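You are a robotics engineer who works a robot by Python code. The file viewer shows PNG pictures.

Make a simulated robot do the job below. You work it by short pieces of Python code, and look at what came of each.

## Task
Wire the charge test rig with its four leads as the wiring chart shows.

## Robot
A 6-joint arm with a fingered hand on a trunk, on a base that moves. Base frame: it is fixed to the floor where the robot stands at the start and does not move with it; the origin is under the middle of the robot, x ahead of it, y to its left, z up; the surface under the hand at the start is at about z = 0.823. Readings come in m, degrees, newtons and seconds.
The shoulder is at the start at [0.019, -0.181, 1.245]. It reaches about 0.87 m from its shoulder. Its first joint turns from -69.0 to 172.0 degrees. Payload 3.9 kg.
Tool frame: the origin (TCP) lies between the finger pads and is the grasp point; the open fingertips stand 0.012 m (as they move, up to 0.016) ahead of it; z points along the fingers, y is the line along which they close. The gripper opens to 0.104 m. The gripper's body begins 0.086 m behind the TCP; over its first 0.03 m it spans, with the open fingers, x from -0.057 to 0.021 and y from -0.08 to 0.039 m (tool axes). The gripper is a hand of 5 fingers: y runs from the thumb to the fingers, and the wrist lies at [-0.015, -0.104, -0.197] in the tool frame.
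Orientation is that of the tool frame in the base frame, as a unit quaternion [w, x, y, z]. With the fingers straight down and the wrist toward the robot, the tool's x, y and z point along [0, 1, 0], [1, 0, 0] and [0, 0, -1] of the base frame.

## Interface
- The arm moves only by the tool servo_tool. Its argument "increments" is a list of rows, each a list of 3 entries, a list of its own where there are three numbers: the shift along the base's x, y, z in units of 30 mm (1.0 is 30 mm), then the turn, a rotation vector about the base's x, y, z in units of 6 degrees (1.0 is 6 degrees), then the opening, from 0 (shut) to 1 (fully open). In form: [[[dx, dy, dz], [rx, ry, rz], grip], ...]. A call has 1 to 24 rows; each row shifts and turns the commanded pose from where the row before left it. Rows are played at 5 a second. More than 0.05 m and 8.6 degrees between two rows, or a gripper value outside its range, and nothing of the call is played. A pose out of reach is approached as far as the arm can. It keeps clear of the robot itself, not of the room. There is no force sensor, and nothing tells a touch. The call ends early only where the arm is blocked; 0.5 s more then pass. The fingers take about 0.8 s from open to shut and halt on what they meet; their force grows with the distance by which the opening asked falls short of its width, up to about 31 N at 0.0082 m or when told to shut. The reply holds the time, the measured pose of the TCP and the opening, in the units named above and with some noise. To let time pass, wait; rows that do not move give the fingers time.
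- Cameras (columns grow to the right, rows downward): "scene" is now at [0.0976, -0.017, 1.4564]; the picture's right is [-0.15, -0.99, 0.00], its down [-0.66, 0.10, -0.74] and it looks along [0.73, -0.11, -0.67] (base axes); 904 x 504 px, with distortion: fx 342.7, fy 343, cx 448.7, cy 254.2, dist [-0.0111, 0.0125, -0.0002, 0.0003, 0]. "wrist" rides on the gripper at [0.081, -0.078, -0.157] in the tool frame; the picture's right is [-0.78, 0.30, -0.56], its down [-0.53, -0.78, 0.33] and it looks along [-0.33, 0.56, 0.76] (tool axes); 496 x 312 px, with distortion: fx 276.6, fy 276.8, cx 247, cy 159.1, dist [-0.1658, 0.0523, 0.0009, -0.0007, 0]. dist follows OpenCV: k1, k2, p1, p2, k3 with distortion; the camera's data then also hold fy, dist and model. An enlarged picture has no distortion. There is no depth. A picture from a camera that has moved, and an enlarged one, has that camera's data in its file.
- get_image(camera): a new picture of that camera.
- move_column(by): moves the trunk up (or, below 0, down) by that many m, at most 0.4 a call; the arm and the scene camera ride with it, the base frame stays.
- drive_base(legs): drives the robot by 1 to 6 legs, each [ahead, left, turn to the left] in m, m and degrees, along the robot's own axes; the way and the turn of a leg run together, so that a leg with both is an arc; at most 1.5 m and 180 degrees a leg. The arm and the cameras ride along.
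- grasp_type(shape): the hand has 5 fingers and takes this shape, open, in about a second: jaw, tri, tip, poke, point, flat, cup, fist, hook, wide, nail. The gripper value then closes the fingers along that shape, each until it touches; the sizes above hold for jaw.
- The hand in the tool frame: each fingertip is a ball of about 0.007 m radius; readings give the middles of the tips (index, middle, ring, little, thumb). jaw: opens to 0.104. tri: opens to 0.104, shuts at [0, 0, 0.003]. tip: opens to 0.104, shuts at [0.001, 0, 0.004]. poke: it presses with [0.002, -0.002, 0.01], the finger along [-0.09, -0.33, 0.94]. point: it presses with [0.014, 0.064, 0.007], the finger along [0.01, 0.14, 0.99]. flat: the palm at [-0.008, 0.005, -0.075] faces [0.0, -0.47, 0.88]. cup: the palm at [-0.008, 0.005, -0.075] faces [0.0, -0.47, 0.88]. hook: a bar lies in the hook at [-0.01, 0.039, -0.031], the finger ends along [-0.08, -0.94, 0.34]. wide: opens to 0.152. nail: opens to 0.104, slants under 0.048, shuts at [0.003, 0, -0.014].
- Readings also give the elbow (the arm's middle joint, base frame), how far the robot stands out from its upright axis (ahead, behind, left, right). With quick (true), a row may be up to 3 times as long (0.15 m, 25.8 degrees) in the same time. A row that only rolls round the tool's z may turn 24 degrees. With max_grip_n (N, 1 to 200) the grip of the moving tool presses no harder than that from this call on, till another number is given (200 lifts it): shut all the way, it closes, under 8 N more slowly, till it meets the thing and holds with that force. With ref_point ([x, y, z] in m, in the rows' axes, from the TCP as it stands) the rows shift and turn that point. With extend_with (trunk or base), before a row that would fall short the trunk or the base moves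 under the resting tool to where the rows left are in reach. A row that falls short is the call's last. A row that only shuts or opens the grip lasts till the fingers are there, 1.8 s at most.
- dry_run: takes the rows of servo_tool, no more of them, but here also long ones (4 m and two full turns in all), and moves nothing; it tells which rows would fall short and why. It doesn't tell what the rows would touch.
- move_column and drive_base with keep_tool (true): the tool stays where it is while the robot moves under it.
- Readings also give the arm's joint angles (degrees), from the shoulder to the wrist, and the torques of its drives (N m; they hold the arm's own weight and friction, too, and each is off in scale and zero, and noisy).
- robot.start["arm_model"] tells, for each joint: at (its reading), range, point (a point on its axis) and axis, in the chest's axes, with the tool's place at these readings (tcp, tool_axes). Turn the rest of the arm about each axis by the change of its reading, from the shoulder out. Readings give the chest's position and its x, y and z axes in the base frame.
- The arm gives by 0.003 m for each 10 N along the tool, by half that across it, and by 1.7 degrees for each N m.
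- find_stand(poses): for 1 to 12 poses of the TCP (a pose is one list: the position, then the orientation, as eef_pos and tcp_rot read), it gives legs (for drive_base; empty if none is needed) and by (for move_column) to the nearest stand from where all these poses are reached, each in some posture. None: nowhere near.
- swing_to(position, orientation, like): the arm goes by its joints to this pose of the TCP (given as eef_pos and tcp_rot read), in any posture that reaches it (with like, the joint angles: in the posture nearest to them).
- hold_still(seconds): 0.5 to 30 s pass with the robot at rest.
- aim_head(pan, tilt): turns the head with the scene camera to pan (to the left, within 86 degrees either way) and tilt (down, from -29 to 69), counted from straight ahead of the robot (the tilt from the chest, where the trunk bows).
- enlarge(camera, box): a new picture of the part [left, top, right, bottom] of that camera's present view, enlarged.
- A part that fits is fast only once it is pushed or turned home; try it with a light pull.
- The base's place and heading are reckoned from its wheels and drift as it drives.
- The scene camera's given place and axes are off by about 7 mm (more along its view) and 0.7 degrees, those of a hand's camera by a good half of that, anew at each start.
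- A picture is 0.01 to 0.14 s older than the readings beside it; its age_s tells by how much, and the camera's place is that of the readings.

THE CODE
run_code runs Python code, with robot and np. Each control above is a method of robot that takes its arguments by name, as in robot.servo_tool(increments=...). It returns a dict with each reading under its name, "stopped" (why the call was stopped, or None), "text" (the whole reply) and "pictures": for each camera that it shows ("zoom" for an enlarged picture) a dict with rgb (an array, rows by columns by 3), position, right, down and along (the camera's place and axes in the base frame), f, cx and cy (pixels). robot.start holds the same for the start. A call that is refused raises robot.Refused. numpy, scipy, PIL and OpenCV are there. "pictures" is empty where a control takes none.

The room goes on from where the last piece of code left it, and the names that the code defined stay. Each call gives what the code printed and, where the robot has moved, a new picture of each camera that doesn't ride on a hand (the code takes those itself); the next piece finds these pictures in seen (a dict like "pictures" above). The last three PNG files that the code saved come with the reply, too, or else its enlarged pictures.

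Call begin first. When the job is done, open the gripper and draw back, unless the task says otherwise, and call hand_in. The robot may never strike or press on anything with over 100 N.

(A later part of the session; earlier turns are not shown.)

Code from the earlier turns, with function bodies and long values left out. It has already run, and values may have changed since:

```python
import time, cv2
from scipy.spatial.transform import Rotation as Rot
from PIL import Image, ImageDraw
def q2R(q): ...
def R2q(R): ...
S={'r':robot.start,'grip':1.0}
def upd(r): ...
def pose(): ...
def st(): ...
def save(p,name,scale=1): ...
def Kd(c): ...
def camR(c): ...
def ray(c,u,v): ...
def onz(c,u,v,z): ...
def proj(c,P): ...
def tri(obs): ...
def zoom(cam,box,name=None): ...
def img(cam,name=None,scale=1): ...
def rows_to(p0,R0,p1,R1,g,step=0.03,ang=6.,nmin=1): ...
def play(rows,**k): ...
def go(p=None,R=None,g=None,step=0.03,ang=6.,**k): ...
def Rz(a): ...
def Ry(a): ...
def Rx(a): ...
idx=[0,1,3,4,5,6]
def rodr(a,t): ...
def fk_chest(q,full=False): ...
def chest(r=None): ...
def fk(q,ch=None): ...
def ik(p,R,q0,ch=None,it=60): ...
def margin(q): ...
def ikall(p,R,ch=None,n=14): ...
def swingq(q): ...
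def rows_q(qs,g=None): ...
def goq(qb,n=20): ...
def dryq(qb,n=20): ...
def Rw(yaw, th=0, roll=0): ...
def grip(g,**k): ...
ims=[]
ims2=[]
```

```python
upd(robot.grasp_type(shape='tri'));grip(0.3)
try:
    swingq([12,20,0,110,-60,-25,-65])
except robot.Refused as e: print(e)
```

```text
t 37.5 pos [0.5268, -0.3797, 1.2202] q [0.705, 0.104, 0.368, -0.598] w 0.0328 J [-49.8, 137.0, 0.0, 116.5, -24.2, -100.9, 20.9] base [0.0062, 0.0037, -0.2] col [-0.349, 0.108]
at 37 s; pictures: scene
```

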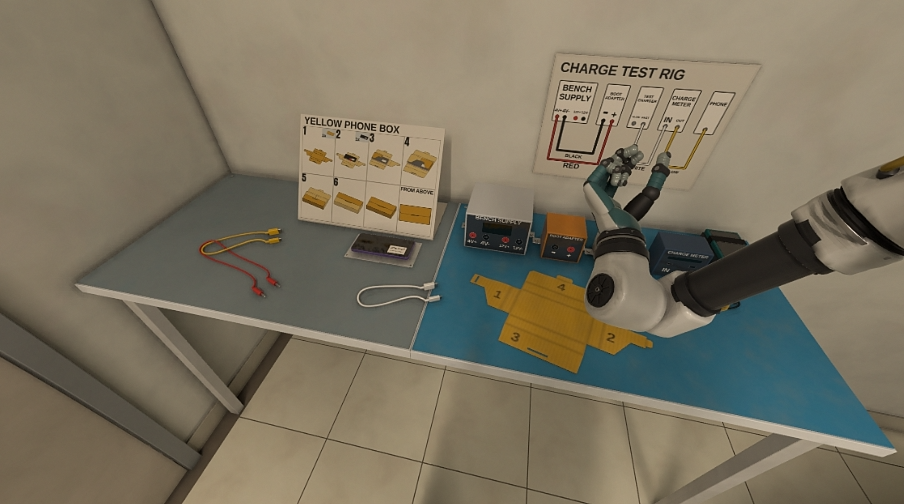

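```python
def detJ(q):
    pp,RR,pts,axs=fk_chest(q,True);J=np.vstack([np.cross(axs,pp-pts).T,0.3*axs.T]);return np.linalg.det(J)*1e3,np.linalg.svd(J)[1][-1]
qa=np.array(S['r']['joint angles'])
qb=np.array([25,15,0,110,-25,-70,60.])
for s in np.linspace(0,1,11):
    q=qa+(qb-qa)*s;p,R=fk(q);print(np.round(q),p,R[:,2],np.round(detJ(q),4))
print(detJ(np.array([42,-3,0,46,-43,-70,109.])),detJ(np.array([13,11,0,93,-27,-81,97.])))
```

```text
[ -50.  137.    0.  116.  -24. -101.   21.] [ 0.5239 -0.377   1.2229] [ 0.3912 -0.5855  0.71  ] [0.5234 0.0855]
[-42. 125.   0. 116. -24. -98.  25.] [ 0.4976 -0.4544  1.2449] [ 0.2379 -0.7558  0.61  ] [0.4613 0.0752]
[-35. 113.   0. 115. -24. -95.  29.] [ 0.465  -0.5193  1.2477] [ 0.0962 -0.8871  0.4514] [0.3735 0.0615]
[-27. 100.   0. 115. -24. -92.  33.] [ 0.4342 -0.5686  1.232 ] [-0.0116 -0.9698  0.2434] [0.2642 0.0445]
[-20.  88.   0. 114. -25. -89.  37.] [ 0.412  -0.5997  1.2013] [-0.0674 -0.9977  0.0037] [0.1389 0.0241]
[-12.  76.   0. 113. -25. -85.  40.] [ 0.404  -0.6111  1.1618] [-0.0597 -0.968  -0.2435] [0.0045 0.0008]
[ -5.  64.   0. 113. -25. -82.  44.] [ 0.413  -0.6024  1.1209] [ 0.0132 -0.8822 -0.4707] [-0.1317  0.0248]
[  3.  52.   0. 112. -25. -79.  48.] [ 0.4388 -0.5741  1.087 ] [ 0.1433 -0.7454 -0.651 ] [-0.262   0.0516]
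[ 10.  39.   0. 111. -25. -76.  52.] [ 0.4785 -0.5277  1.0677] [ 0.3133 -0.5668 -0.7619] [-0.3792  0.0783]
[ 18.  27.   0. 111. -25. -73.  56.] [ 0.5263 -0.4658  1.0693] [ 0.4988 -0.3583 -0.7892] [-0.4766  0.1026]
[ 25.  15.   0. 110. -25. -70.  60.] [ 0.5745 -0.3916  1.0955] [ 0.6719 -0.1342 -0.7284] [-0.549   0.1179]
(np.float64(-0.9647619596939818), np.float64(0.08221157076822845)) (np.float64(-0.8659409492200042), np.float64(0.1329313758039938))
at 37 s; pictures: none, as the robot has not moved
```

```python
goq(qa+(qb-qa)*0.3,14)
try:
    swingq([22,22,0,110,-25,-72,58])
except robot.Refused as e: print(e)
```

```text
t 40.7 pos [0.4351, -0.5728, 1.2283] q [0.611, 0.481, 0.387, -0.496] w 0.0328 J [-26.7, 99.4, 0.0, 114.6, -25.3, -90.9, 32.1] base [0.0062, 0.0037, -0.2] col [-0.349, 0.108]
t 44.3 pos [0.5512, -0.4362, 1.0848] q [0.234, 0.889, 0.303, 0.251] w 0.0328 J [-40.1, 129.3, 0.0, 118.2, 11.1, -71.8, 161.0] base [0.0062, 0.0037, -0.2] col [-0.349, 0.108]
at 44 s; pictures: scene
```

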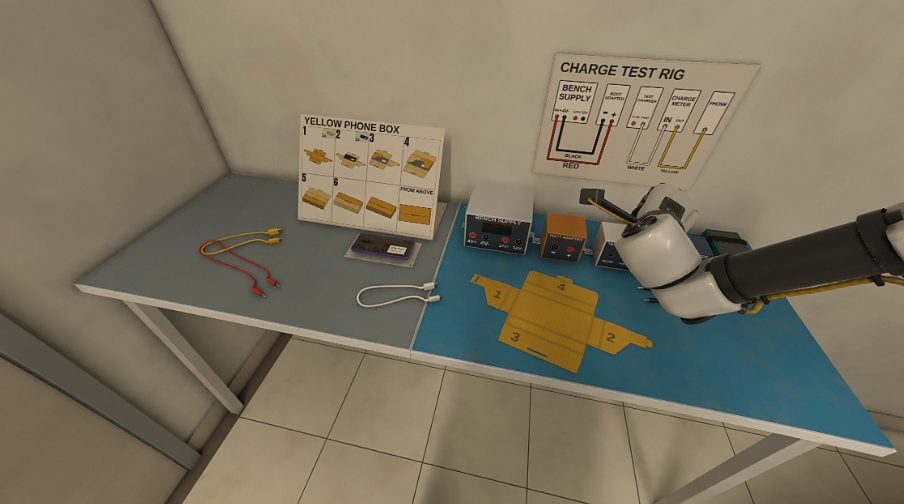

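```python
for P,yaw,th,ro in (([0.55,-0.35,1.0],70,0,0),([0.55,-0.35,1.0],60,0,-20),([0.55,-0.3,1.0],80,0,0),([0.55,-0.35,1.0],45,0,0),([0.55,-0.35,1.0],45,0,20),([0.6,-0.3,1.0],70,0,20),([0.55,-0.4,1.0],20,15,0)):
    print(P,yaw,th,ro,[(np.round(q[idx]).astype(int).tolist(),round(float(detJ(q)[0]),2)) for q in ikall(P,Rw(yaw,th,ro),n=24)])
```

```text
[0.55, -0.35, 1.0] 70 0 0 [([-43, 143, 109, 42, -24, 119], 0.33), ([35, 17, 102, 5, -99, 18], -0.72), ([35, 38, 95, -154, 92, -161], 0.82)]
[0.55, -0.35, 1.0] 60 0 -20 [([-47, 143, 116, 16, -52, 150], 0.47), ([23, 9, 109, -17, -80, 26], -0.63)]
[0.55, -0.3, 1.0] 80 0 0 [([-43, 147, 110, 31, -19, 124], 0.28), ([35, 11, 104, 5, -101, 10], -0.72), ([35, 33, 98, -153, 93, -168], 0.82)]
[0.55, -0.35, 1.0] 45 0 0 [([38, 8, 95, -17, -102, 34], -0.87)]
[0.55, -0.35, 1.0] 45 0 20 [([49, 14, 81, -1, -115, 36], -0.89)]
[0.6, -0.3, 1.0] 70 0 20 [([56, 7, 68, 0, -106, 15], -1.01)]
[0.55, -0.4, 1.0] 20 15 0 [([-45, 147, 109, 58, -40, 158], 0.48), ([35, 16, 96, -14, -101, 63], -0.81)]
at 44 s; pictures: none, as the robot has not moved
```

```python
r=upd(robot.move_column(by=0.09));print(r['text'])
q=np.array([38,10,0,95,-17,-100,34.])
try:
    swingq(q)
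except robot.Refused as e: print(e)
```

```text
time_s: 46.0
eef_pos: [0.5528, -0.4373, 1.1739]
tcp_rot: [0.234, 0.889, 0.303, 0.25]
grip_width: 0.0328
shape: tri
fingertips: [[0.0093, 0.0218, 0.0041], [-0.0096, 0.0231, 0.0043], [-0.0261, -0.0072, -0.0547], [-0.0372, -0.0088, -0.062], [0.0002, -0.0238, 0.0026]]
joint angles: [-42.6, 131.3, 0.0, 116.6, 12.2, -70.5, 162.2]
joint torques: [12.96, 7.86, -0.37, -2.43, -0.57, -0.76, 0.02]
elbow: [0.1803, -0.431, 1.4751]
trunk travel left (down, up): [-0.439, 0.018]
robot x, y, heading: [0.0062, 0.0037, -0.2]
stands out: [0.581, 0.284, 0.284, 0.513]
chest position: [-0.0281, -0.0042, 1.3325]
chest axes: [[1.0, 0.0, -0.0027], [0.0, 1.0, 0.0036], [0.0027, -0.0036, 1.0]]
head pan, tilt: [-8.4, 40.2]
t 51.8 pos [0.5553, -0.3645, 1.1108] q [0.025, 0.924, 0.381, 0.027] w 0.0328 J [37.4, 9.8, 0.0, 95.7, -17.1, -99.9, 34.0] base [0.0062, 0.0037, -0.2] col [-0.439, 0.018]
at 52 s; pictures: scene
```

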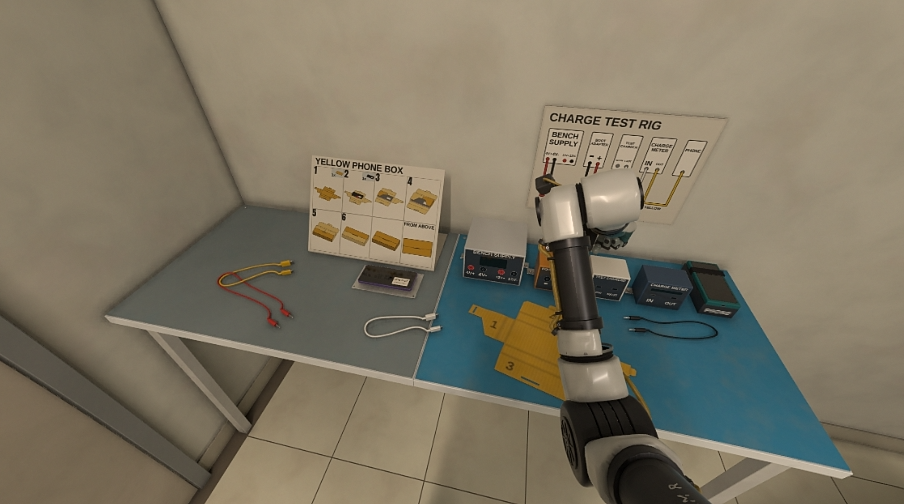

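```python
r=upd(robot.drive_base(legs=[[0.09,-0.034,-20.6]]));print(r['text'])
r=upd(robot.aim_head(pan=70,tilt=35));a=r['pictures']['scene']['rgb']
r=upd(robot.aim_head(pan=-70,tilt=35));b=r['pictures']['scene']['rgb']
save(a,'a.png');save(b,'b.png')
r=upd(robot.aim_head(pan=0,tilt=48))
```

```text
time_s: 54.0
eef_pos: [0.4787, -0.5798, 1.1102]
tcp_rot: [0.027, 0.976, 0.215, 0.02]
grip_width: 0.0328
shape: tri
fingertips: [[0.0093, 0.0218, 0.0041], [-0.0096, 0.0231, 0.0043], [-0.0261, -0.0072, -0.0547], [-0.0372, -0.0088, -0.062], [0.0002, -0.0238, 0.0026]]
joint angles: [37.7, 9.8, 0.0, 95.4, -17.3, -100.2, 33.9]
joint torques: [15.17, 3.03, -0.52, 5.59, -1.09, 0.87, 0.06]
elbow: [0.2197, -0.3523, 1.097]
trunk travel left (down, up): [-0.439, 0.019]
robot x, y, heading: [0.0817, -0.0493, -19.9]
stands out: [0.601, 0.314, 0.284, 0.423]
chest position: [0.054, -0.0421, 1.3341]
chest axes: [[0.9405, -0.3397, -0.0027], [0.3397, 0.9405, 0.0026], [0.0016, -0.0033, 1.0]]
head pan, tilt: [-8.5, 40.2]
Traceback (most recent call last):
  File "code20", line 3, in <module>
    r=upd(robot.aim_head(pan=70,tilt=35));a=r['pictures']['scene']['rgb']
                                            ~~~~~~~~~~~~~^^^^^^^^^
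KeyError: 'scene'
at 56 s; pictures: scene
```

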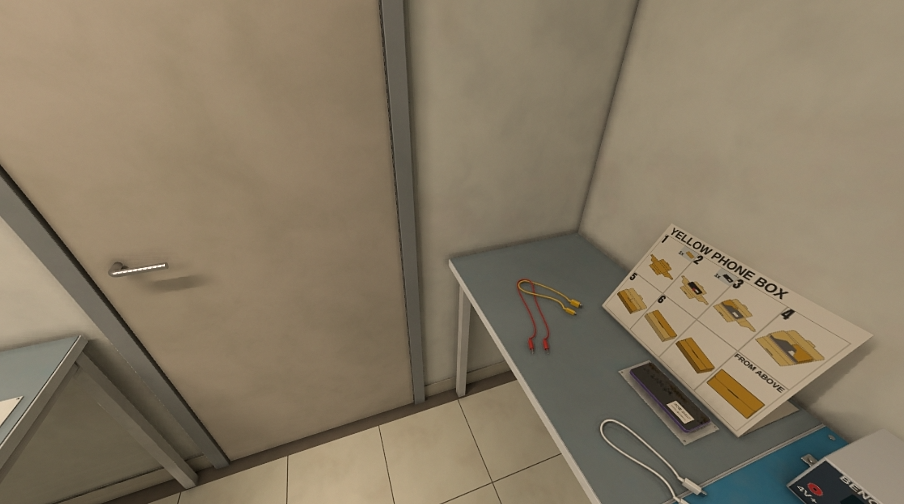

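```python
def head(pan,tilt): return upd(robot.aim_head(pan=float(pan),tilt=float(tilt)))
cL=img('scene')
U=np.array([np.cos(np.radians(-20.8)),np.sin(np.radians(-20.8)),0]);V=np.array([-U[1],U[0],0]);B=np.array([U,V,[0,0,1]])
for n,(u,v,z) in dict(doorfloor=(420,404,0),doorfloor2=(222,466,0),tab2=(82,335,0.823),cornerFL=(449,260,.823),cornerBL=(578,233,.823),edge=(600,500,.823)).items(): print(n,B@onz(cL,u,v,z))
head(-70,35);img('scene','a.png')
head(-10,48)
r=upd(robot.move_column(by=-0.12));print(r['text'])
```

```text
doorfloor [ 0.291  1.017 -0.   ]
doorfloor2 [-0.5736  1.0205  0.    ]
tab2 [-0.6424  1.0325  0.823 ]
cornerFL [0.4484 1.0301 0.823 ]
cornerBL [1.0102 1.0329 0.823 ]
edge [0.4642 0.2228 0.823 ]
time_s: 62.4
eef_pos: [0.4794, -0.5799, 0.9926]
tcp_rot: [0.028, 0.976, 0.215, 0.021]
grip_width: 0.0328
shape: tri
fingertips: [[0.0093, 0.0218, 0.0041], [-0.0096, 0.0231, 0.0043], [-0.0261, -0.0072, -0.0547], [-0.0372, -0.0088, -0.062], [0.0002, -0.0238, 0.0026]]
joint angles: [39.0, 10.4, 0.0, 98.9, -16.7, -102.1, 33.6]
joint torques: [14.53, 3.34, -0.58, 4.68, -0.88, 0.91, 0.14]
elbow: [0.2244, -0.3548, 0.9709]
trunk travel left (down, up): [-0.319, 0.139]
robot x, y, heading: [0.0817, -0.0492, -19.9]
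stands out: [0.601, 0.314, 0.284, 0.422]
chest position: [0.0664, -0.0454, 1.2168]
chest axes: [[0.9393, -0.3392, -0.0516], [0.3397, 0.9405, 0.0024], [0.0477, -0.0198, 0.9987]]
head pan, tilt: [-9.9, 47.9]
at 62 s; pictures: scene, a.png
```

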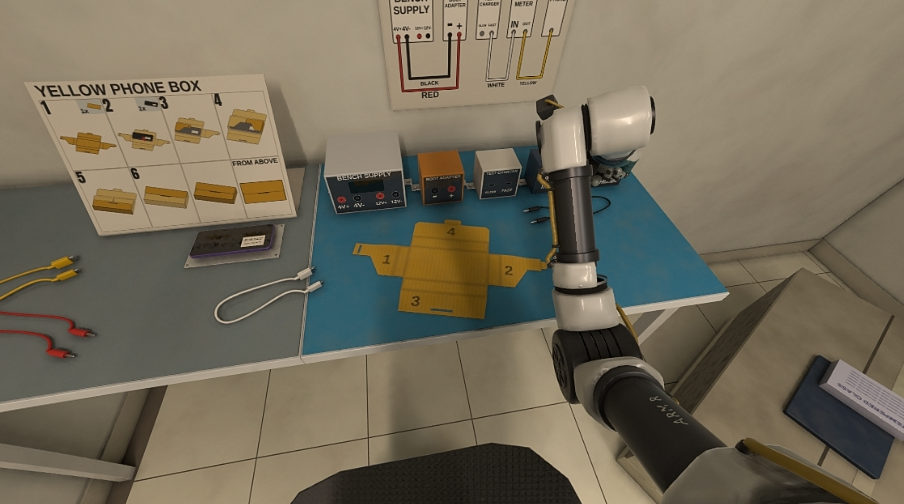

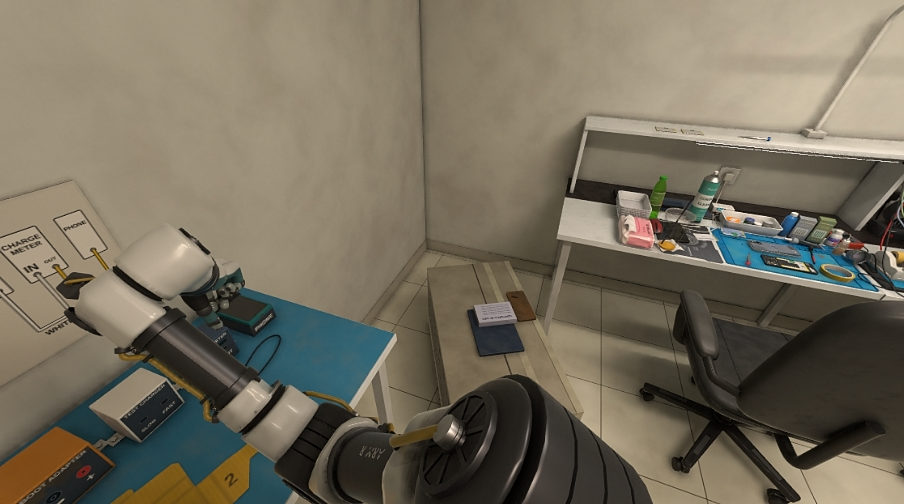

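```python
c=seen['scene']
for n,(u,v,z) in dict(boxfloor=(617,460,0),boxfloor2=(672,392,0),frontR=(728,293,.823),frontM=(303,355,.823),frontL=(0,405,.823),supFL=(334,215,.823),supFR=(406,207,.823),adFL=(424,206,.823),adFR=(463,201,.823),chFL=(480,200,.823),chFR=(515,196,.823),wA=(304,273,.827),wC=(314,287,.827),r1=(82,333,.829),r2=(62,354,.829),y1=(62,263,.827),y2=(65,276,.827),b1=(531,209,.829),b2=(536,221,.829),card4=(452,221,.823),card1=(353,246,.823),card2=(552,262,.823),card3L=(399,311,.823),card3R=(486,319,.823)).items(): print(n,B@onz(c,u,v,z))
print('base',B@np.r_[S['r']['robot x, y, heading'][:2],0])
zoom('scene',[315,150,465,234],'a.png');zoom('scene',[270,255,340,300],'b.png');zoom('scene',[25,245,95,290],'c.png')
```

```text
boxfloor [ 0.2968 -0.67    0.    ]
boxfloor2 [ 0.4853 -0.9996  0.    ]
frontR [ 0.4795 -0.6622  0.823 ]
frontM [0.4766 0.1833 0.823 ]
frontL [0.4682 0.6475 0.823 ]
supFL [0.8319 0.147  0.823 ]
supFR [ 0.8339 -0.0295  0.823 ]
adFL [ 0.8308 -0.0745  0.823 ]
adFR [ 0.8344 -0.1748  0.823 ]
chFL [ 0.8317 -0.2185  0.823 ]
chFR [ 0.8332 -0.3114  0.823 ]
wA [0.6597 0.1992 0.827 ]
wC [0.6203 0.1752 0.827 ]
r1 [0.5798 0.584  0.829 ]
r2 [0.5416 0.5966 0.829 ]
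y1 [0.7644 0.7089 0.827 ]
y2 [0.7263 0.6847 0.827 ]
b1 [ 0.7742 -0.3345  0.829 ]
b2 [ 0.7323 -0.3337  0.829 ]
card4 [ 0.7683 -0.1355  0.823 ]
card1 [0.7237 0.0992 0.823 ]
card2 [ 0.6115 -0.3319  0.823 ]
card3L [0.5404 0.0071 0.823 ]
card3R [ 0.4973 -0.1576  0.823 ]
base [ 0.0938 -0.017   0.    ]
at 62 s; pictures: a.png, b.png, c.png
```

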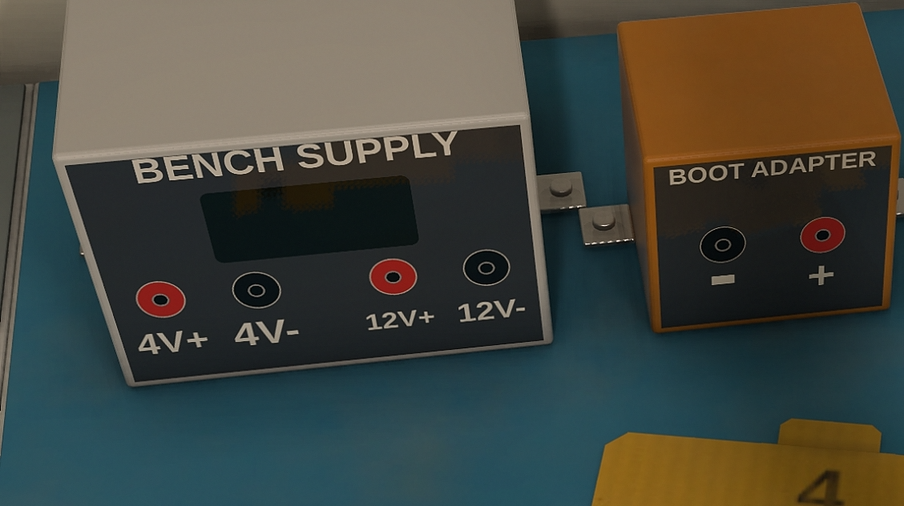

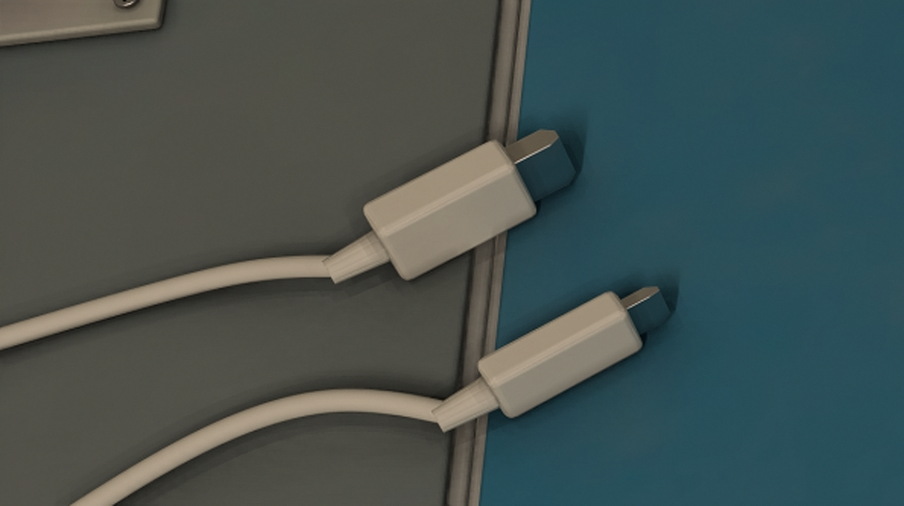

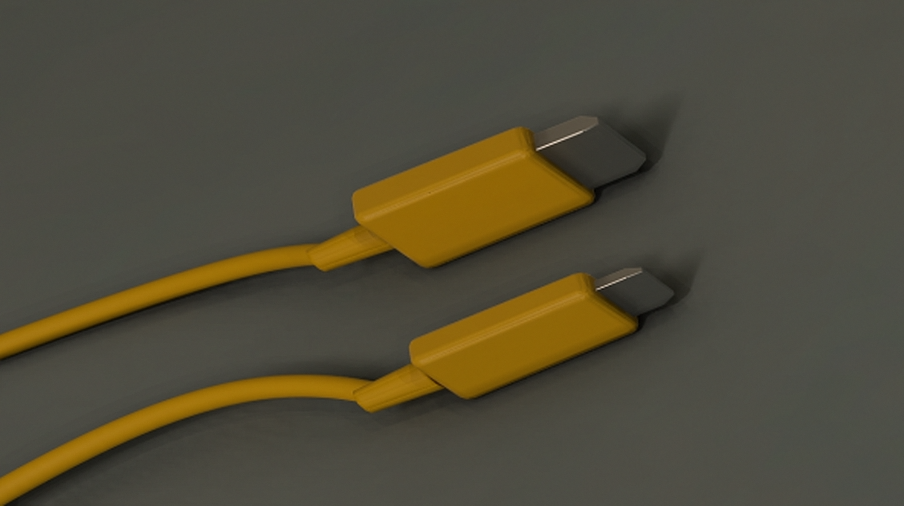

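```python
def onplane(c,u,v,n,d):
    o,D=ray(c,u,v);return o+D*(d-o@n)/(D@n)
z1=zoom('scene',[315,150,465,234]);z2=zoom('scene',[455,140,545,205],'a.png')
for n,(u,v) in {'4V+':(161,300),'4V-':(256,290),'12+':(393,277),'ad-':(723,245),'ad+':(822,235),'supTL':(54,160),'adTL':(645,160),'supBL':(130,386),'adBL':(654,333)}.items(): print(n,B@onplane(z1,u,v,U,0.832))
c0=robot.start['pictures']['scene']
for n,(u,v) in {'FAST':(520+695/6.457,200.8+363/6.457),'IN':(625+285/5.65,222.7+233/5.65),'OUT':(625+394/5.65,222.7+249/5.65),'PH':(625+652/5.65,222.7+287/5.65)}.items(): print(n,B@onplane(c0,u,v,U,0.826))
ch0=(np.array([-0.01,0,1.217]),Ry(2.9))
for P in ([0.66,0,0.87],[0.66,-0.15,0.87],[0.66,-0.3,0.87],[0.72,-0.1,0.87]):
  for yaw in (0,20):
    for ro in (60,90):
        print(P,yaw,ro,[(np.round(q[idx]).astype(int).tolist(),round(float(detJ(q)[0]),2)) for q in ikall(P,Rw(yaw,40,ro),ch0,n=10)])
```

```text
4V+ [0.832  0.1181 0.8686]
4V- [0.832  0.0815 0.8689]
12+ [0.832  0.0281 0.8687]
ad- [ 0.832  -0.1034  0.8684]
ad+ [ 0.832  -0.1438  0.8686]
supTL [0.832 0.14  0.939]
adTL [ 0.832  -0.0744  0.9142]
supBL [0.832  0.1405 0.8253]
adBL [ 0.832  -0.0733  0.8249]
FAST [ 0.826  -0.2923  0.8646]
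IN [ 0.826  -0.4062  0.8636]
OUT [ 0.826  -0.4508  0.8631]
PH [ 0.826  -0.5533  0.8617]
[0.66, 0, 0.87] 0 60 [([35, -22, 75, -9, -75, 128], -1.03)]
[0.66, 0, 0.87] 0 90 [([32, -12, 79, 28, -71, 132], -1.01), ([33, 1, 63, -135, 62, -61], 0.99)]
[0.66, 0, 0.87] 20 60 [([41, -15, 70, 8, -81, 108], -1.07), ([41, -1, 63, -157, 77, -79], 1.08)]
[0.66, 0, 0.87] 20 90 [([43, -4, 62, 45, -80, 113], -0.96), ([45, 4, 40, -124, 72, -86], 0.93)]
[0.66, -0.15, 0.87] 0 60 [([34, -3, 82, 11, -82, 123], -1.03), ([35, 13, 74, -153, 76, -62], 1.07)]
[0.66, -0.15, 0.87] 0 90 [([32, 9, 79, 49, -74, 129], -0.97), ([34, 17, 57, -116, 65, -71], 1.02)]
[0.66, -0.15, 0.87] 20 60 [([40, 4, 74, 27, -86, 104], -1.03), ([41, 16, 59, -140, 77, -88], 1.1)]
[0.66, -0.15, 0.87] 20 90 [([47, 12, 54, 60, -85, 105], -0.8), ([51, 17, 27, -114, 79, -99], 0.71)]
[0.66, -0.3, 0.87] 0 60 [([36, 18, 76, 32, -80, 118], -0.94), ([38, 29, 59, -135, 71, -76], 0.99)]
[0.66, -0.3, 0.87] 0 90 [([39, 26, 61, 68, -75, 115], -0.78), ([43, 29, 33, -103, 71, -90], 0.76)]
[0.66, -0.3, 0.87] 20 60 [([46, 21, 59, 43, -84, 92], -0.84)]
[0.66, -0.3, 0.87] 20 90 []
[0.72, -0.1, 0.87] 0 60 [([46, -8, 61, 6, -72, 125], -1.01), ([46, 6, 55, -160, 68, -64], 0.98)]
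[0.72, -0.1, 0.87] 0 90 [([45, 2, 58, 44, -67, 124], -0.88), ([47, 10, 36, -121, 59, -77], 0.77)]
[0.72, -0.1, 0.87] 20 60 [([54, -2, 49, 22, -75, 101], -0.83), ([56, 9, 35, -146, 68, -92], 0.75)]
[0.72, -0.1, 0.87] 20 90 []
at 62 s; pictures: a.png
```

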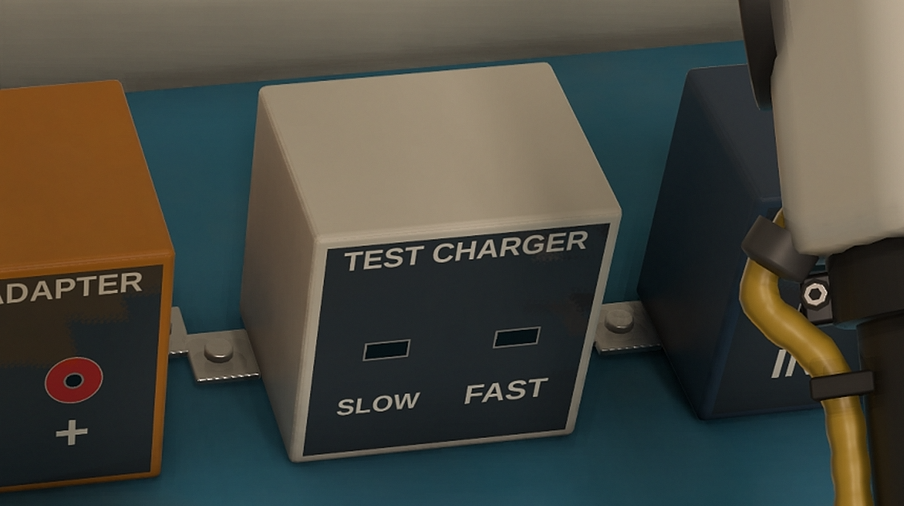

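```python
HB=-20.8
def W(p): return B.T@np.array(p,float)
def RB(yaw,th=0,roll=0): return Rw(yaw+HB,th,roll)
def bpose():
    x,y,h=S['r']['robot x, y, heading'];return B@np.array([x,y,0]),h-HB
def stb():
    p,R=pose();r=S['r'];b,h=bpose()
    print('t',r['time_s'],'tcpB',B@p,'w',r['grip_width'],'J',np.array(r['joint angles'])[idx],'baseB',b[:2],round(h,1),'chestz',r['chest position'][2])
def track(p1,R1,n=12,q0=None,ch=None,start=None):
    q=np.array(q0 if q0 is not None else S['r']['joint angles'],float);p0,R0_=start or pose()
    rv=Rot.from_matrix(R1@R0_.T).as_rotvec();mm=999;me=0;ms=9
    for s in np.linspace(0,1,n+1)[1:]:
        q,e=ik(p0+(np.array(p1)-p0)*s,Rot.from_rotvec(rv*s).as_matrix()@R0_,q,ch);mm=min(mm,margin(q));me=max(me,e);ms=min(ms,detJ(q)[1])
    return q,mm,me,ms
def mv(pb=None,R=None,g=None,step=0.03,ang=6.,force=False,**k):
    p0,R0_=pose();p=p0 if pb is None else W(pb);R=R0_ if R is None else R
    q,mm,me,ms=track(p,R)
    if (me>2e-3 or mm<1 or ms<0.025) and not force: raise RuntimeError(f'path bad q={np.round(q[idx])} margin={mm:.1f} err={me:.4f} sv={ms:.3f}')
    r=go(p,R,g,step,ang,**k)
    p2,R2=pose();e=np.linalg.norm(p2-p)
    if e>0.004: print('OFF by',B@(p2-p),r['text'][:300] if e>0.01 else '')
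    return r
def drive_to(u,v,h=0,**k):
    b,h0=bpose();d=Rz(-h0)@np.array([u-b[0],v-b[1],0])
    if abs(h-h0)>3:
        legs=[[float(d[0]),float(d[1]),0],[0,0,float(h-h0)]]
    else: legs=[[float(d[0]),float(d[1]),float(h-h0)]]
    r=upd(robot.drive_base(legs=legs,**k));stb();return r
upd(robot.grasp_type(shape='tip'));S['grip']=0.35
mv([0.68,-0.2,1.02],RB(20,45,45));stb()
drive_to(0.12,0.1,0)
for i in range(4):
    r=upd(robot.hold_still(seconds=0.5));print(r['eef_pos'],r['tcp_rot'],r['joint angles'],r['chest position'])
p=zoom('wrist',[150,80,350,230],'b.png');print({k:(v if k!='rgb' else v.shape) for k,v in p.items()});img('wrist','a.png',2);
```

```text
Traceback (most recent call last):
  File "code24", line 31, in <module>
    mv([0.68,-0.2,1.02],RB(20,45,45));stb()
    ~~^^^^^^^^^^^^^^^^^^^^^^^^^^^^^^^
  File "code24", line 19, in mv
    if (me>2e-3 or mm<1 or ms<0.025) and not force: raise RuntimeError(f'path bad q={np.round(q[idx])} margin={mm:.1f} err={me:.4f} sv={ms:.3f}')
                                                    ^^^^^^^^^^^^^^^^^^^^^^^^^^^^^^^^^^^^^^^^^^^^^^^^^^^^^^^^^^^^^^^^^^^^^^^^^^^^^^^^^^^^^^^^^^^^^
RuntimeError: path bad q=[  38.    4.  110.   14. -110.  109.] margin=0.9 err=0.0000 sv=0.103
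at 63 s; pictures: scene
```

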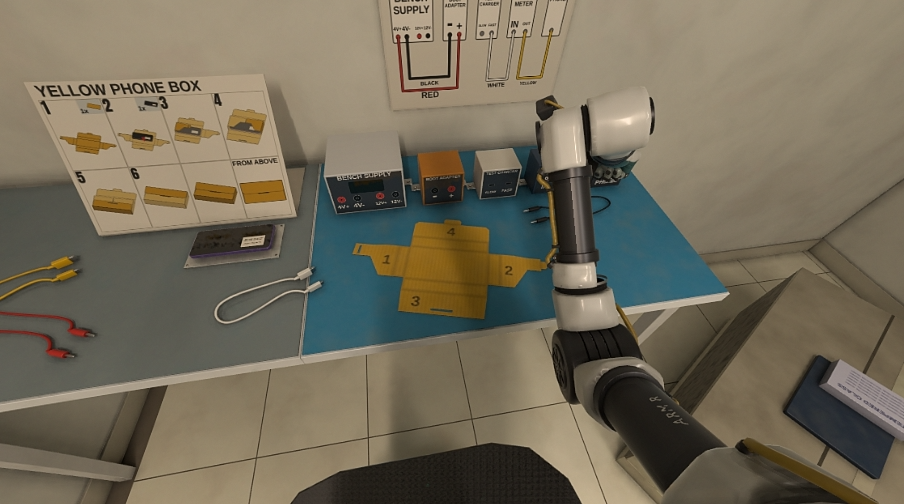

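```python
mv([0.68,-0.2,0.98],RB(10,55,35));stb()
drive_to(0.12,0.1,0)
for i in range(4):
    r=upd(robot.hold_still(seconds=0.5));print(r['eef_pos'],r['tcp_rot'],r['joint angles'],r['chest position'])
p=zoom('wrist',[150,80,350,230],'b.png');print({k:(v if k!='rgb' else v.shape) for k,v in p.items()});img('wrist','a.png',2);
```

```text
t 66.6 tcpB [ 0.6789 -0.2001  0.9774] w 0.0371 J [ 26.5 -11.5 110.9 -17.9 -90.5 108.1] baseB [ 0.0938 -0.017 ] 0.9 chestz 1.2178
t 68.3 tcpB [ 0.7048 -0.0881  0.9783] w 0.0371 J [ 26.6 -11.8 110.8 -18.1 -90.4 107.9] baseB [0.1248 0.1031] -0.2 chestz 1.2158
[0.6276, -0.3335, 0.9786] [-0.223, 0.828, -0.225, 0.464] [26.6, -11.8, 0.0, 110.8, -18.2, -90.5, 107.9] [0.1358, 0.059, 1.2159]
[0.6275, -0.3337, 0.9786] [-0.223, 0.828, -0.225, 0.464] [26.7, -11.8, 0.0, 110.8, -18.1, -90.5, 107.9] [0.1357, 0.0589, 1.2159]
[0.6275, -0.3337, 0.9786] [-0.223, 0.828, -0.225, 0.464] [26.6, -11.8, 0.0, 110.8, -18.1, -90.5, 107.9] [0.1357, 0.059, 1.2159]
[0.6275, -0.3337, 0.9786] [-0.223, 0.828, -0.225, 0.464] [26.6, -11.8, 0.0, 110.8, -18.1, -90.5, 107.9] [0.1357, 0.059, 1.2159]
{'position': array([ 0.5432, -0.3443,  1.1509]), 'right': array([-0.8967,  0.1234, -0.4251]), 'down': array([ 0.1661,  0.984 , -0.0648]), 'along': array([ 0.4103, -0.1287, -0.9028]), 'f': 554.4, 'cx': 241.2, 'cy': 164.7, 'age_s': 0.026, 'rgb': (312, 496, 3)}
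at 70 s; pictures: scene, b.png, a.png
```

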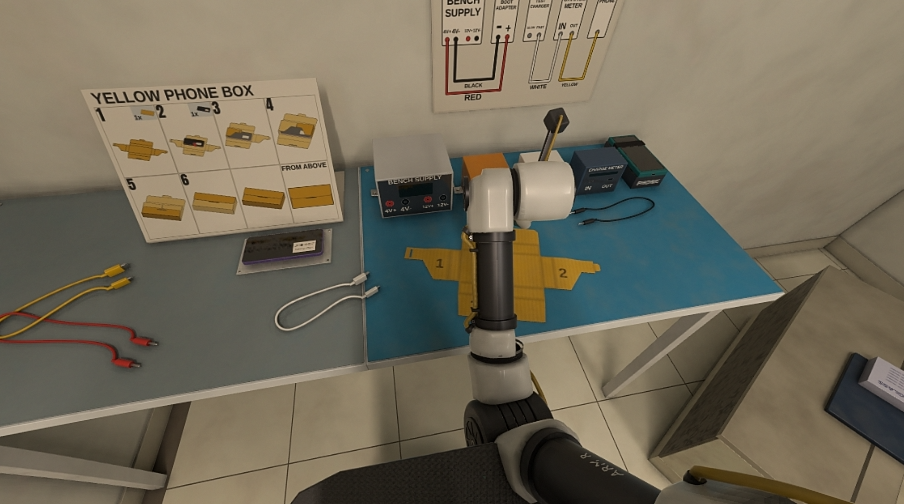

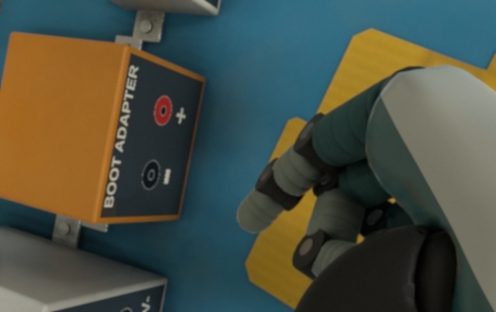

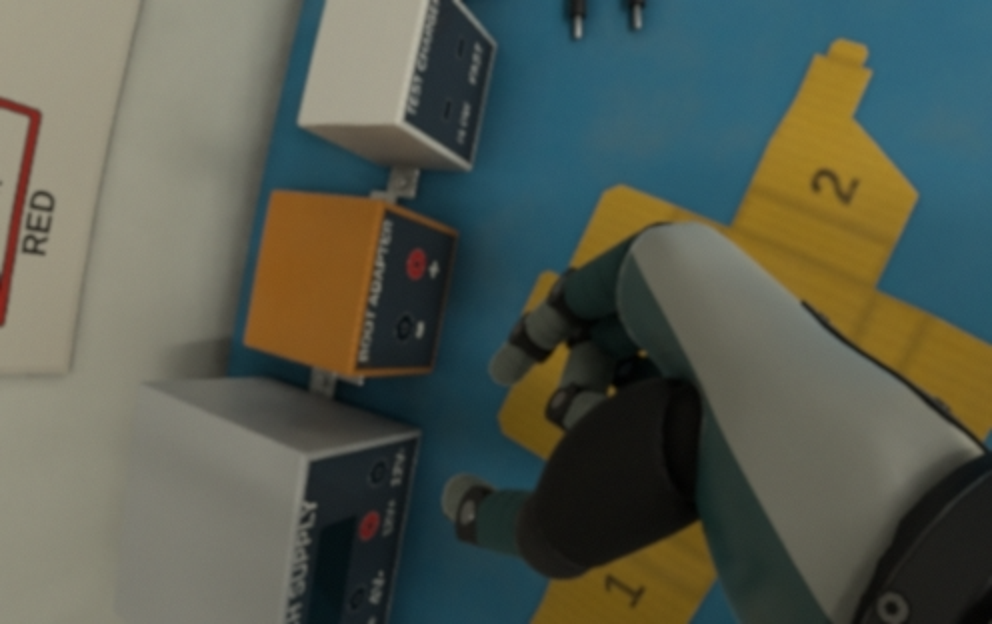

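```python
SZ={'wrist':(496,312),'scene':(904,504)}
def zoomat(cam,P,k=6,c=None,name=None,corr=None):
    c=c or img(cam)
    if corr: c=corr(c)
    X=(np.array(P)-c['position'])@camR(c)
    if X[2]<0.03 or abs(X[0]/X[2])>1.5 or abs(X[1]/X[2])>0.9: return None
    u,v=proj(c,P)[0];w,h=SZ[cam];bw,bh=w/k,h/k
    if not(5<u<w-5 and 5<v<h-5): return None
    l=np.clip(u-bw/2,0,w-bw);t=np.clip(v-bh/2,0,h-bh)
    z=zoom(cam,[l,t,np.ceil(l+bw),np.ceil(t+bh)],name);z['cam']=cam
    return z
def redblob(z,P):
    a=z['rgb'].astype(float);s=(a[...,0]-a[...,1]*1.0)/(a.sum(2)+30)
    m=((s>0.22)&(a[...,1]<1.5*a[...,2]+8)).astype(np.uint8)
    cs,_=cv2.findContours(m,cv2.RETR_EXTERNAL,cv2.CHAIN_APPROX_NONE)
    g=proj(z,P)[0];best=None
    for c_ in cs:
        A=cv2.contourArea(c_)
        if A<150 or len(c_)<20: continue
        x,y,w,h=cv2.boundingRect(c_)
        if x<=0 or y<=0 or x+w>=m.shape[1] or y+h>=m.shape[0]: continue
        (cx,cy),(a1,a2),an=cv2.fitEllipse(c_)
        if abs(A/(np.pi*a1*a2/4)-1)>0.03: continue
        dia=max(a1,a2)/z['f']*np.linalg.norm(P-z['position'])
        d=np.hypot(cx-g[0],cy-g[1])
        if 0.011<dia<0.025 and(best is None or d<best[0]): best=(d,cx,cy,dia)
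    return best
RED={'4+':W([0.832,0.118,0.8686]),'12+':W([0.832,0.028,0.8686]),'a+':W([0.832,-0.1438,0.8686])}
OBS=[]
def collect(cam):
    c=img(cam);out=[]
    for n,P in RED.items():
        z=zoomat(cam,P,4 if cam=='wrist' else 6,c)
        if z is None: continue
        b=redblob(z,P)
        if b and b[0]/z['f']*np.linalg.norm(P-z['position'])<0.025:
            OBS.append((cam,n,{k:v for k,v in z.items() if k!='rgb'},b[1],b[2],S['r']['joint angles']));out.append((n,round(b[0]),round(b[3],4)))
    print(cam,out)
collect('wrist');collect('scene')
for pb,o in (([0.70,0.0,0.95],(0,60,50)),([0.72,0.04,0.93],(10,55,70)),([0.68,0.02,0.92],(0,50,85)),([0.76,0.03,0.92],(0,45,80)),([0.74,-0.08,0.91],(0,45,85)),([0.70,-0.14,0.93],(20,60,70)),([0.76,-0.15,0.90],(0,45,60)),([0.72,-0.15,0.93],(0,60,20)),([0.70,-0.2,0.95],(30,70,10)),([0.68,-0.05,0.96],(15,70,50))):
    try: mv(pb,RB(*o))
    except RuntimeError as e: print(pb,e);continue
    upd(robot.hold_still(seconds=0.5));stb();collect('wrist');collect('scene')
```

```text
wrist [('12+', 27, np.float64(0.0195)), ('a+', 22, np.float64(0.017))]
scene [('4+', 4, np.float64(0.0175)), ('12+', 4, np.float64(0.0171))]
[0.7, 0.0, 0.95] path bad q=[ 21. -23. 107. -32. -78. 124.] margin=0.0 err=0.0642 sv=0.117
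OFF by [-0.014  -0.1217  0.0463] time_s: 70.8
eef_pos: [0.631, -0.3271, 0.9763]
tcp_rot: [-0.235, 0.824, -0.231, 0.461]
grip_width: 0.0371
shape: tip
fingertips: [[-0.0001, 0.0254, 0.0042], [-0.0086, -0.005, -0.047], [-0.0261, -0.0072, -0.0547], [-0.0365, -0.0084, -0.062], [0.0001, -0.0255, 0.0032]]
joint angles: [26.5, -12.4, 0.0,
t 71.3 tcpB [ 0.706  -0.0819  0.9764] w 0.0371 J [ 26.6 -12.4 110.7 -17.5 -90.7 108.9] baseB [0.1247 0.103 ] -0.2 chestz 1.2159
wrist [('12+', 25, np.float64(0.0192)), ('a+', 22, np.float64(0.0171))]
scene [('4+', 4, np.float64(0.0175)), ('12+', 4, np.float64(0.0171))]
OFF by [ 0.0252 -0.1005  0.0533] time_s: 71.8
eef_pos: [0.6306, -0.3257, 0.9733]
tcp_rot: [-0.243, 0.82, -0.234, 0.463]
grip_width: 0.0371
shape: tip
fingertips: [[-0.0001, 0.0254, 0.0042], [-0.0086, -0.005, -0.047], [-0.0261, -0.0072, -0.0547], [-0.0365, -0.0084, -0.062], [0.0001, -0.0255, 0.0032]]
joint angles: [26.2, -12.4, 0.0,
t 72.3 tcpB [ 0.7052 -0.0804  0.9734] w 0.0371 J [ 26.2 -12.4 110.9 -16.7 -90.5 109.5] baseB [0.1247 0.103 ] -0.2 chestz 1.2159
wrist [('12+', 27, np.float64(0.0191)), ('a+', 23, np.float64(0.0172))]
scene [('4+', 4, np.float64(0.0175)), ('12+', 4, np.float64(0.0171))]
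t 74.8 tcpB [0.7591 0.0307 0.9218] w 0.0371 J [ 30.2  -9.5  94.5  17.7 -83.8 137.2] baseB [0.1247 0.103 ] -0.2 chestz 1.2159
wrist [('4+', 35, np.float64(0.0171)), ('12+', 40, np.float64(0.0169))]
scene [('4+', 4, np.float64(0.0175)), ('12+', 4, np.float64(0.017))]
t 76.7 tcpB [ 0.7423 -0.0794  0.9102] w 0.0371 J [ 25.2  11.9  97.9  42.5 -79.6 140.6] baseB [0.1247 0.103 ] -0.2 chestz 1.2158
wrist [('12+', 30, np.float64(0.0174)), ('a+', 38, np.float64(0.0195))]
scene [('4+', 4, np.float64(0.0175)), ('12+', 4, np.float64(0.0171))]
t 78.4 tcpB [ 0.6985 -0.1407  0.9292] w 0.0371 J [ 19.2  23.6 108.3  44.7 -81.  134.1] baseB [0.1247 0.103 ] -0.2 chestz 1.2158
wrist [('4+', 20, np.float64(0.0196)), ('12+', 21, np.float64(0.0184)), ('a+', 24, np.float64(0.0179))]
scene [('4+', 4, np.float64(0.0176)), ('12+', 4, np.float64(0.0171)), ('a+', 3, np.float64(0.0178))]
t 79.9 tcpB [ 0.7605 -0.1488  0.9011] w 0.0371 J [ 30.9  11.3  91.6  22.3 -84.4 127.8] baseB [0.1247 0.103 ] -0.2 chestz 1.2158
wrist [('a+', 33, np.float64(0.0174))]
scene [('4+', 4, np.float64(0.0175)), ('12+', 4, np.float64(0.0171))]
t 82.5 tcpB [ 0.7194 -0.1492  0.9285] w 0.0371 J [ 20.   -9.8  99.7 -36.5 -68.2 118. ] baseB [0.1247 0.103 ] -0.2 chestz 1.2163
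wrist [('a+', 25, np.float64(0.0182))]
scene [('4+', 4, np.float64(0.0175)), ('12+', 4, np.float64(0.0172)), ('a+', 3, np.float64(0.0178))]
t 85.2 tcpB [ 0.6996 -0.2021  0.9498] w 0.0371 J [  7.9  17.7 111.5   3.1 -49.4 102.1] baseB [0.1247 0.103 ] -0.2 chestz 1.216
wrist [('a+', 21, np.float64(0.0181))]
scene [('4+', 4, np.float64(0.0175)), ('12+', 4, np.float64(0.0172)), ('a+', 3, np.float64(0.0179))]
OFF by [ 0.0052 -0.0376 -0.0017] time_s: 86.9
eef_pos: [0.6094, -0.3252, 0.9583]
tcp_rot: [-0.272, 0.761, -0.205, 0.553]
grip_width: 0.0371
shape: tip
fingertips: [[-0.0001, 0.0254, 0.0042], [-0.0086, -0.005, -0.047], [-0.0261, -0.0072, -0.0547], [-0.0364, -0.0087, -0.0605], [0.0001, -0.0255, 0.0032]]
joint angles: [13.8, -9.2, 0.0
t 87.4 tcpB [ 0.6853 -0.0877  0.9585] w 0.0371 J [ 13.8  -9.2 118.   -8.4 -73.8 113.4] baseB [0.1247 0.103 ] -0.2 chestz 1.2157
wrist [('4+', 20, np.float64(0.0217)), ('12+', 20, np.float64(0.0187)), ('a+', 17, np.float64(0.0172))]
scene [('4+', 4, np.float64(0.0175)), ('12+', 4, np.float64(0.0172)), ('a+', 3, np.float64(0.0179))]
at 87 s; pictures: scene, 169_zoom.png, 170_zoom.png, 171_zoom.png
```

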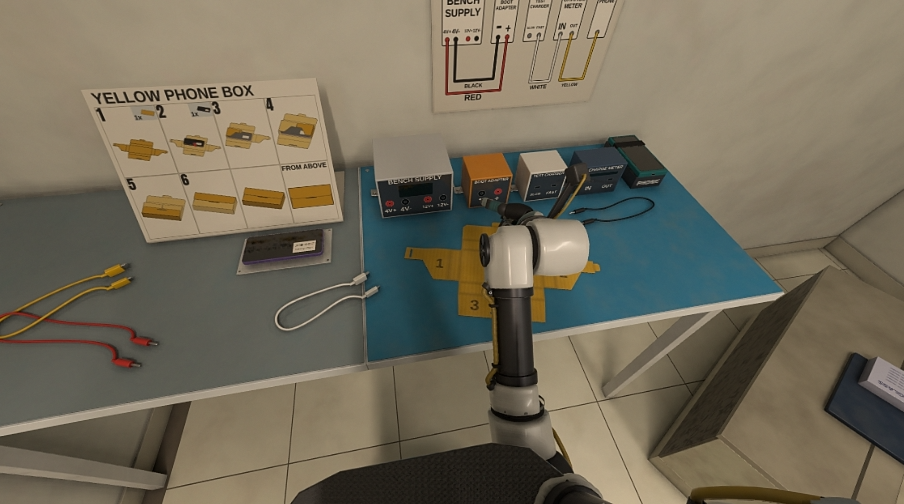

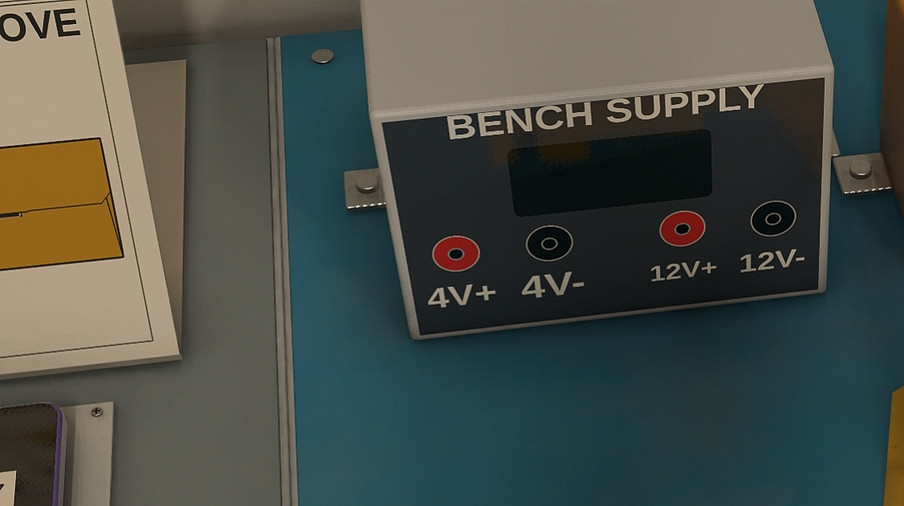

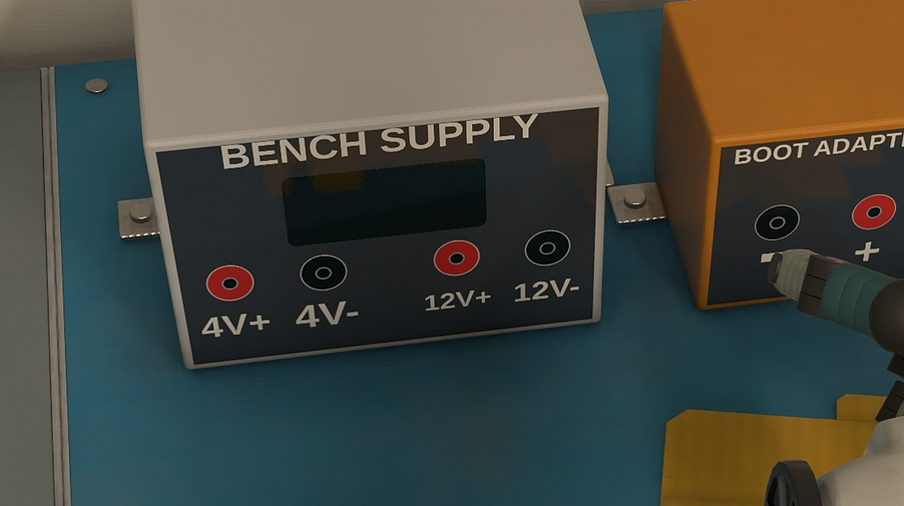

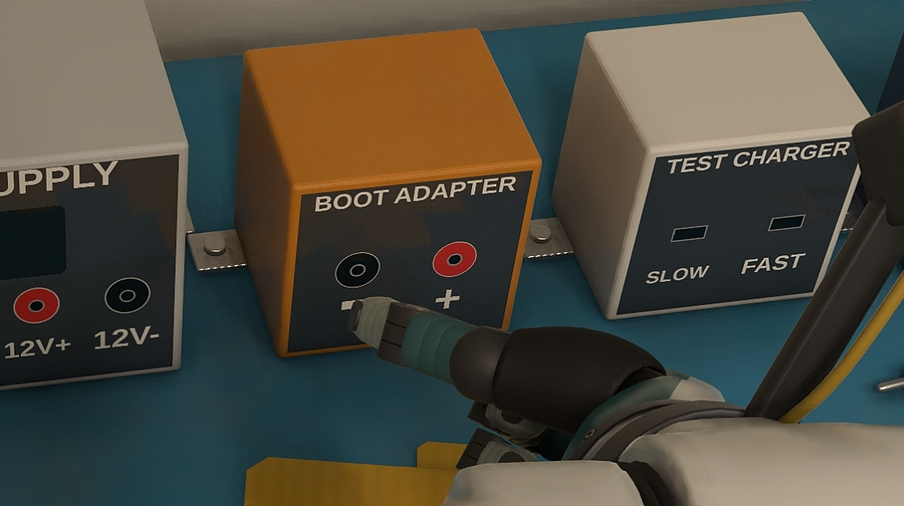

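```python
from scipy.optimize import least_squares
CAL={'wrist':np.zeros(6),'scene':np.zeros(6)}
def applyc(c,x):
    R=camR(c);d=dict(c);d['position']=np.array(c['position'])+R@x[:3];R2=R@Rot.from_rotvec(x[3:]).as_matrix()
    d['right'],d['down'],d['along']=R2.T;return d
names=list(RED)
def res(x,obs):
    out=[]
    for cam,n,z,u,v,J in obs:
        c=applyc(z,x[:6] if cam=='wrist' else x[6:12]);P=x[12:].reshape(-1,3)[names.index(n)]
        out+=list((proj(c,P)[0]-[u,v])/z['f']*np.linalg.norm(P-c['position'])*1000)
    return np.array(out)
def prior(x): return np.r_[x[:3]/0.004,x[3:6]/0.007,x[6:9]/0.007,x[9:12]/0.012]*0.3
x0=np.r_[np.zeros(12),np.array([RED[n] for n in names]).ravel()]
ow=[o for o in OBS if o[0]=='wrist']
s=least_squares(lambda x:np.r_[res(x,ow),prior(x)],x0)
print(s.x[:3]*1000,np.degrees(s.x[3:6]));print(s.x[12:].reshape(-1,3)@B.T);print(np.round(res(s.x,ow).reshape(-1,2).T,2))
cov=np.linalg.inv(s.jac.T@s.jac)*0.3**2;print(np.sqrt(np.diag(cov))*1000)
s=least_squares(lambda x:np.r_[res(x,OBS),prior(x)],s.x)
print(s.x[6:9]*1000,np.degrees(s.x[9:12]));print(np.round(res(s.x,[o for o in OBS if o[0]=='scene']).reshape(-1,2).T,2))
```

```text
[-2.7723 -3.5395 -0.0593] [-0.2171  0.4916 -0.1524]
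[[ 0.8206  0.1129  0.8673]
 [ 0.821   0.023   0.8683]
 [ 0.8238 -0.1453  0.8688]]
[[-0.32 -0.01  0.15 -0.17 -0.36 -0.4  -0.21  0.28 -0.78 -0.5  -0.12  0.42  0.77  0.69 -0.3  -0.73  0.43  0.73  0.4 ]
 [ 0.37 -0.2   0.74  0.77 -0.1   0.16  0.4  -0.45  0.78  0.14 -0.03 -0.16 -0.22 -0.26 -0.48  0.15 -0.12 -0.98 -0.55]]
[ 0.7982  0.7187  0.613   1.7975  1.8925  1.6204  7.      7.      7.     12.     12.     12.      1.0557  0.6339  0.5992  0.7517  0.4005  0.454
  0.7088  0.4666  0.4069]
[6.1819 0.526  7.4606] [-0.2658  0.0174 -0.7835]
[[ 0.05  0.08 -0.02  0.02  0.03  0.07 -0.    0.05 -0.15  0.03 -0.16  0.05 -0.06  0.04  0.09  0.04  0.08 -0.01 -0.15  0.06 -0.08  0.01  0.04 -0.09]
 [-0.1   0.04 -0.09  0.05 -0.09  0.06 -0.05  0.09 -0.01  0.06  0.01  0.09 -0.05 -0.05  0.06 -0.11  0.04 -0.15  0.03  0.13 -0.01  0.    0.12 -0.07]]
at 87 s; pictures: none, as the robot has not moved
```

```python
CAL['wrist']=s.x[:6].copy();CAL['scene']=s.x[6:12].copy()
def cc(c,cam=None): return applyc(c,CAL[cam or c['cam']])
def shot(cam,name=None,scale=1):
    c=img(cam,name,scale);c['cam']=cam;return cc(c)
def zat(cam,pb,k=6,name=None,scale=1):
    z=zoomat(cam,W(pb),k,corr=lambda c:cc(c,cam))
    if z is None: print('not in view',cam);return None
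    if name: save(z,name,scale)
    return cc(z)
def blank(): Image.new('RGB',(8,8)).save('z.png')
def mv(pb=None,R=None,g=None,step=0.03,ang=6.,force=False,**k):
    p0,R0_=pose();p=p0 if pb is None else W(pb);R=R0_ if R is None else R
    if not force:
        q,mm,me,ms=track(p,R)
        if (me>2e-3 or mm<0.5 or ms<0.025): raise RuntimeError(f'path bad q={np.round(q[idx])} margin={mm:.1f} err={me:.4f} sv={ms:.3f}')
        if np.linalg.norm(p-p0)>0.03 or Rot.from_matrix(R@R0_.T).magnitude()>0.1:
            rows=rows_to(p0,R0_,p,R,S['grip'],0.03,6)
            if len(rows)>24: rows=rows_to(p0,R0_,p,R,S['grip'],9,999,24)
            t=robot.dry_run(increments=rows)['text']
            if not t.startswith('every'): raise RuntimeError(f'dry q={np.round(q[idx])} '+t.split('\n')[0])
    r=go(p,R,g,step,ang,**k)
    p2,R2=pose();e=np.linalg.norm(p2-p)
    if e>0.004: print('OFF by',B@(p2-p))
    return r
mv([0.63,-0.22,0.96],RB(45,10,0));stb()
drive_to(0.03,0.62,25)
head(-10,48)
zat('scene',[0.66,0.75,0.83],3,'a.png');shot('wrist','b.png',2);
```

```text
t 90.8 tcpB [ 0.6304 -0.22    0.9599] w 0.0371 J [  27.5   10.   113.6   -9.8 -104.6   41.7] baseB [0.1247 0.103 ] -0.2 chestz 1.2169
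t 95.5 tcpB [0.6186 0.5511 0.9595] w 0.0371 J [  27.6   10.   113.5   -9.9 -104.6   41.7] baseB [0.022  0.6354] 24.6 chestz 1.2158
at 97 s; pictures: scene, a.png, b.png
```

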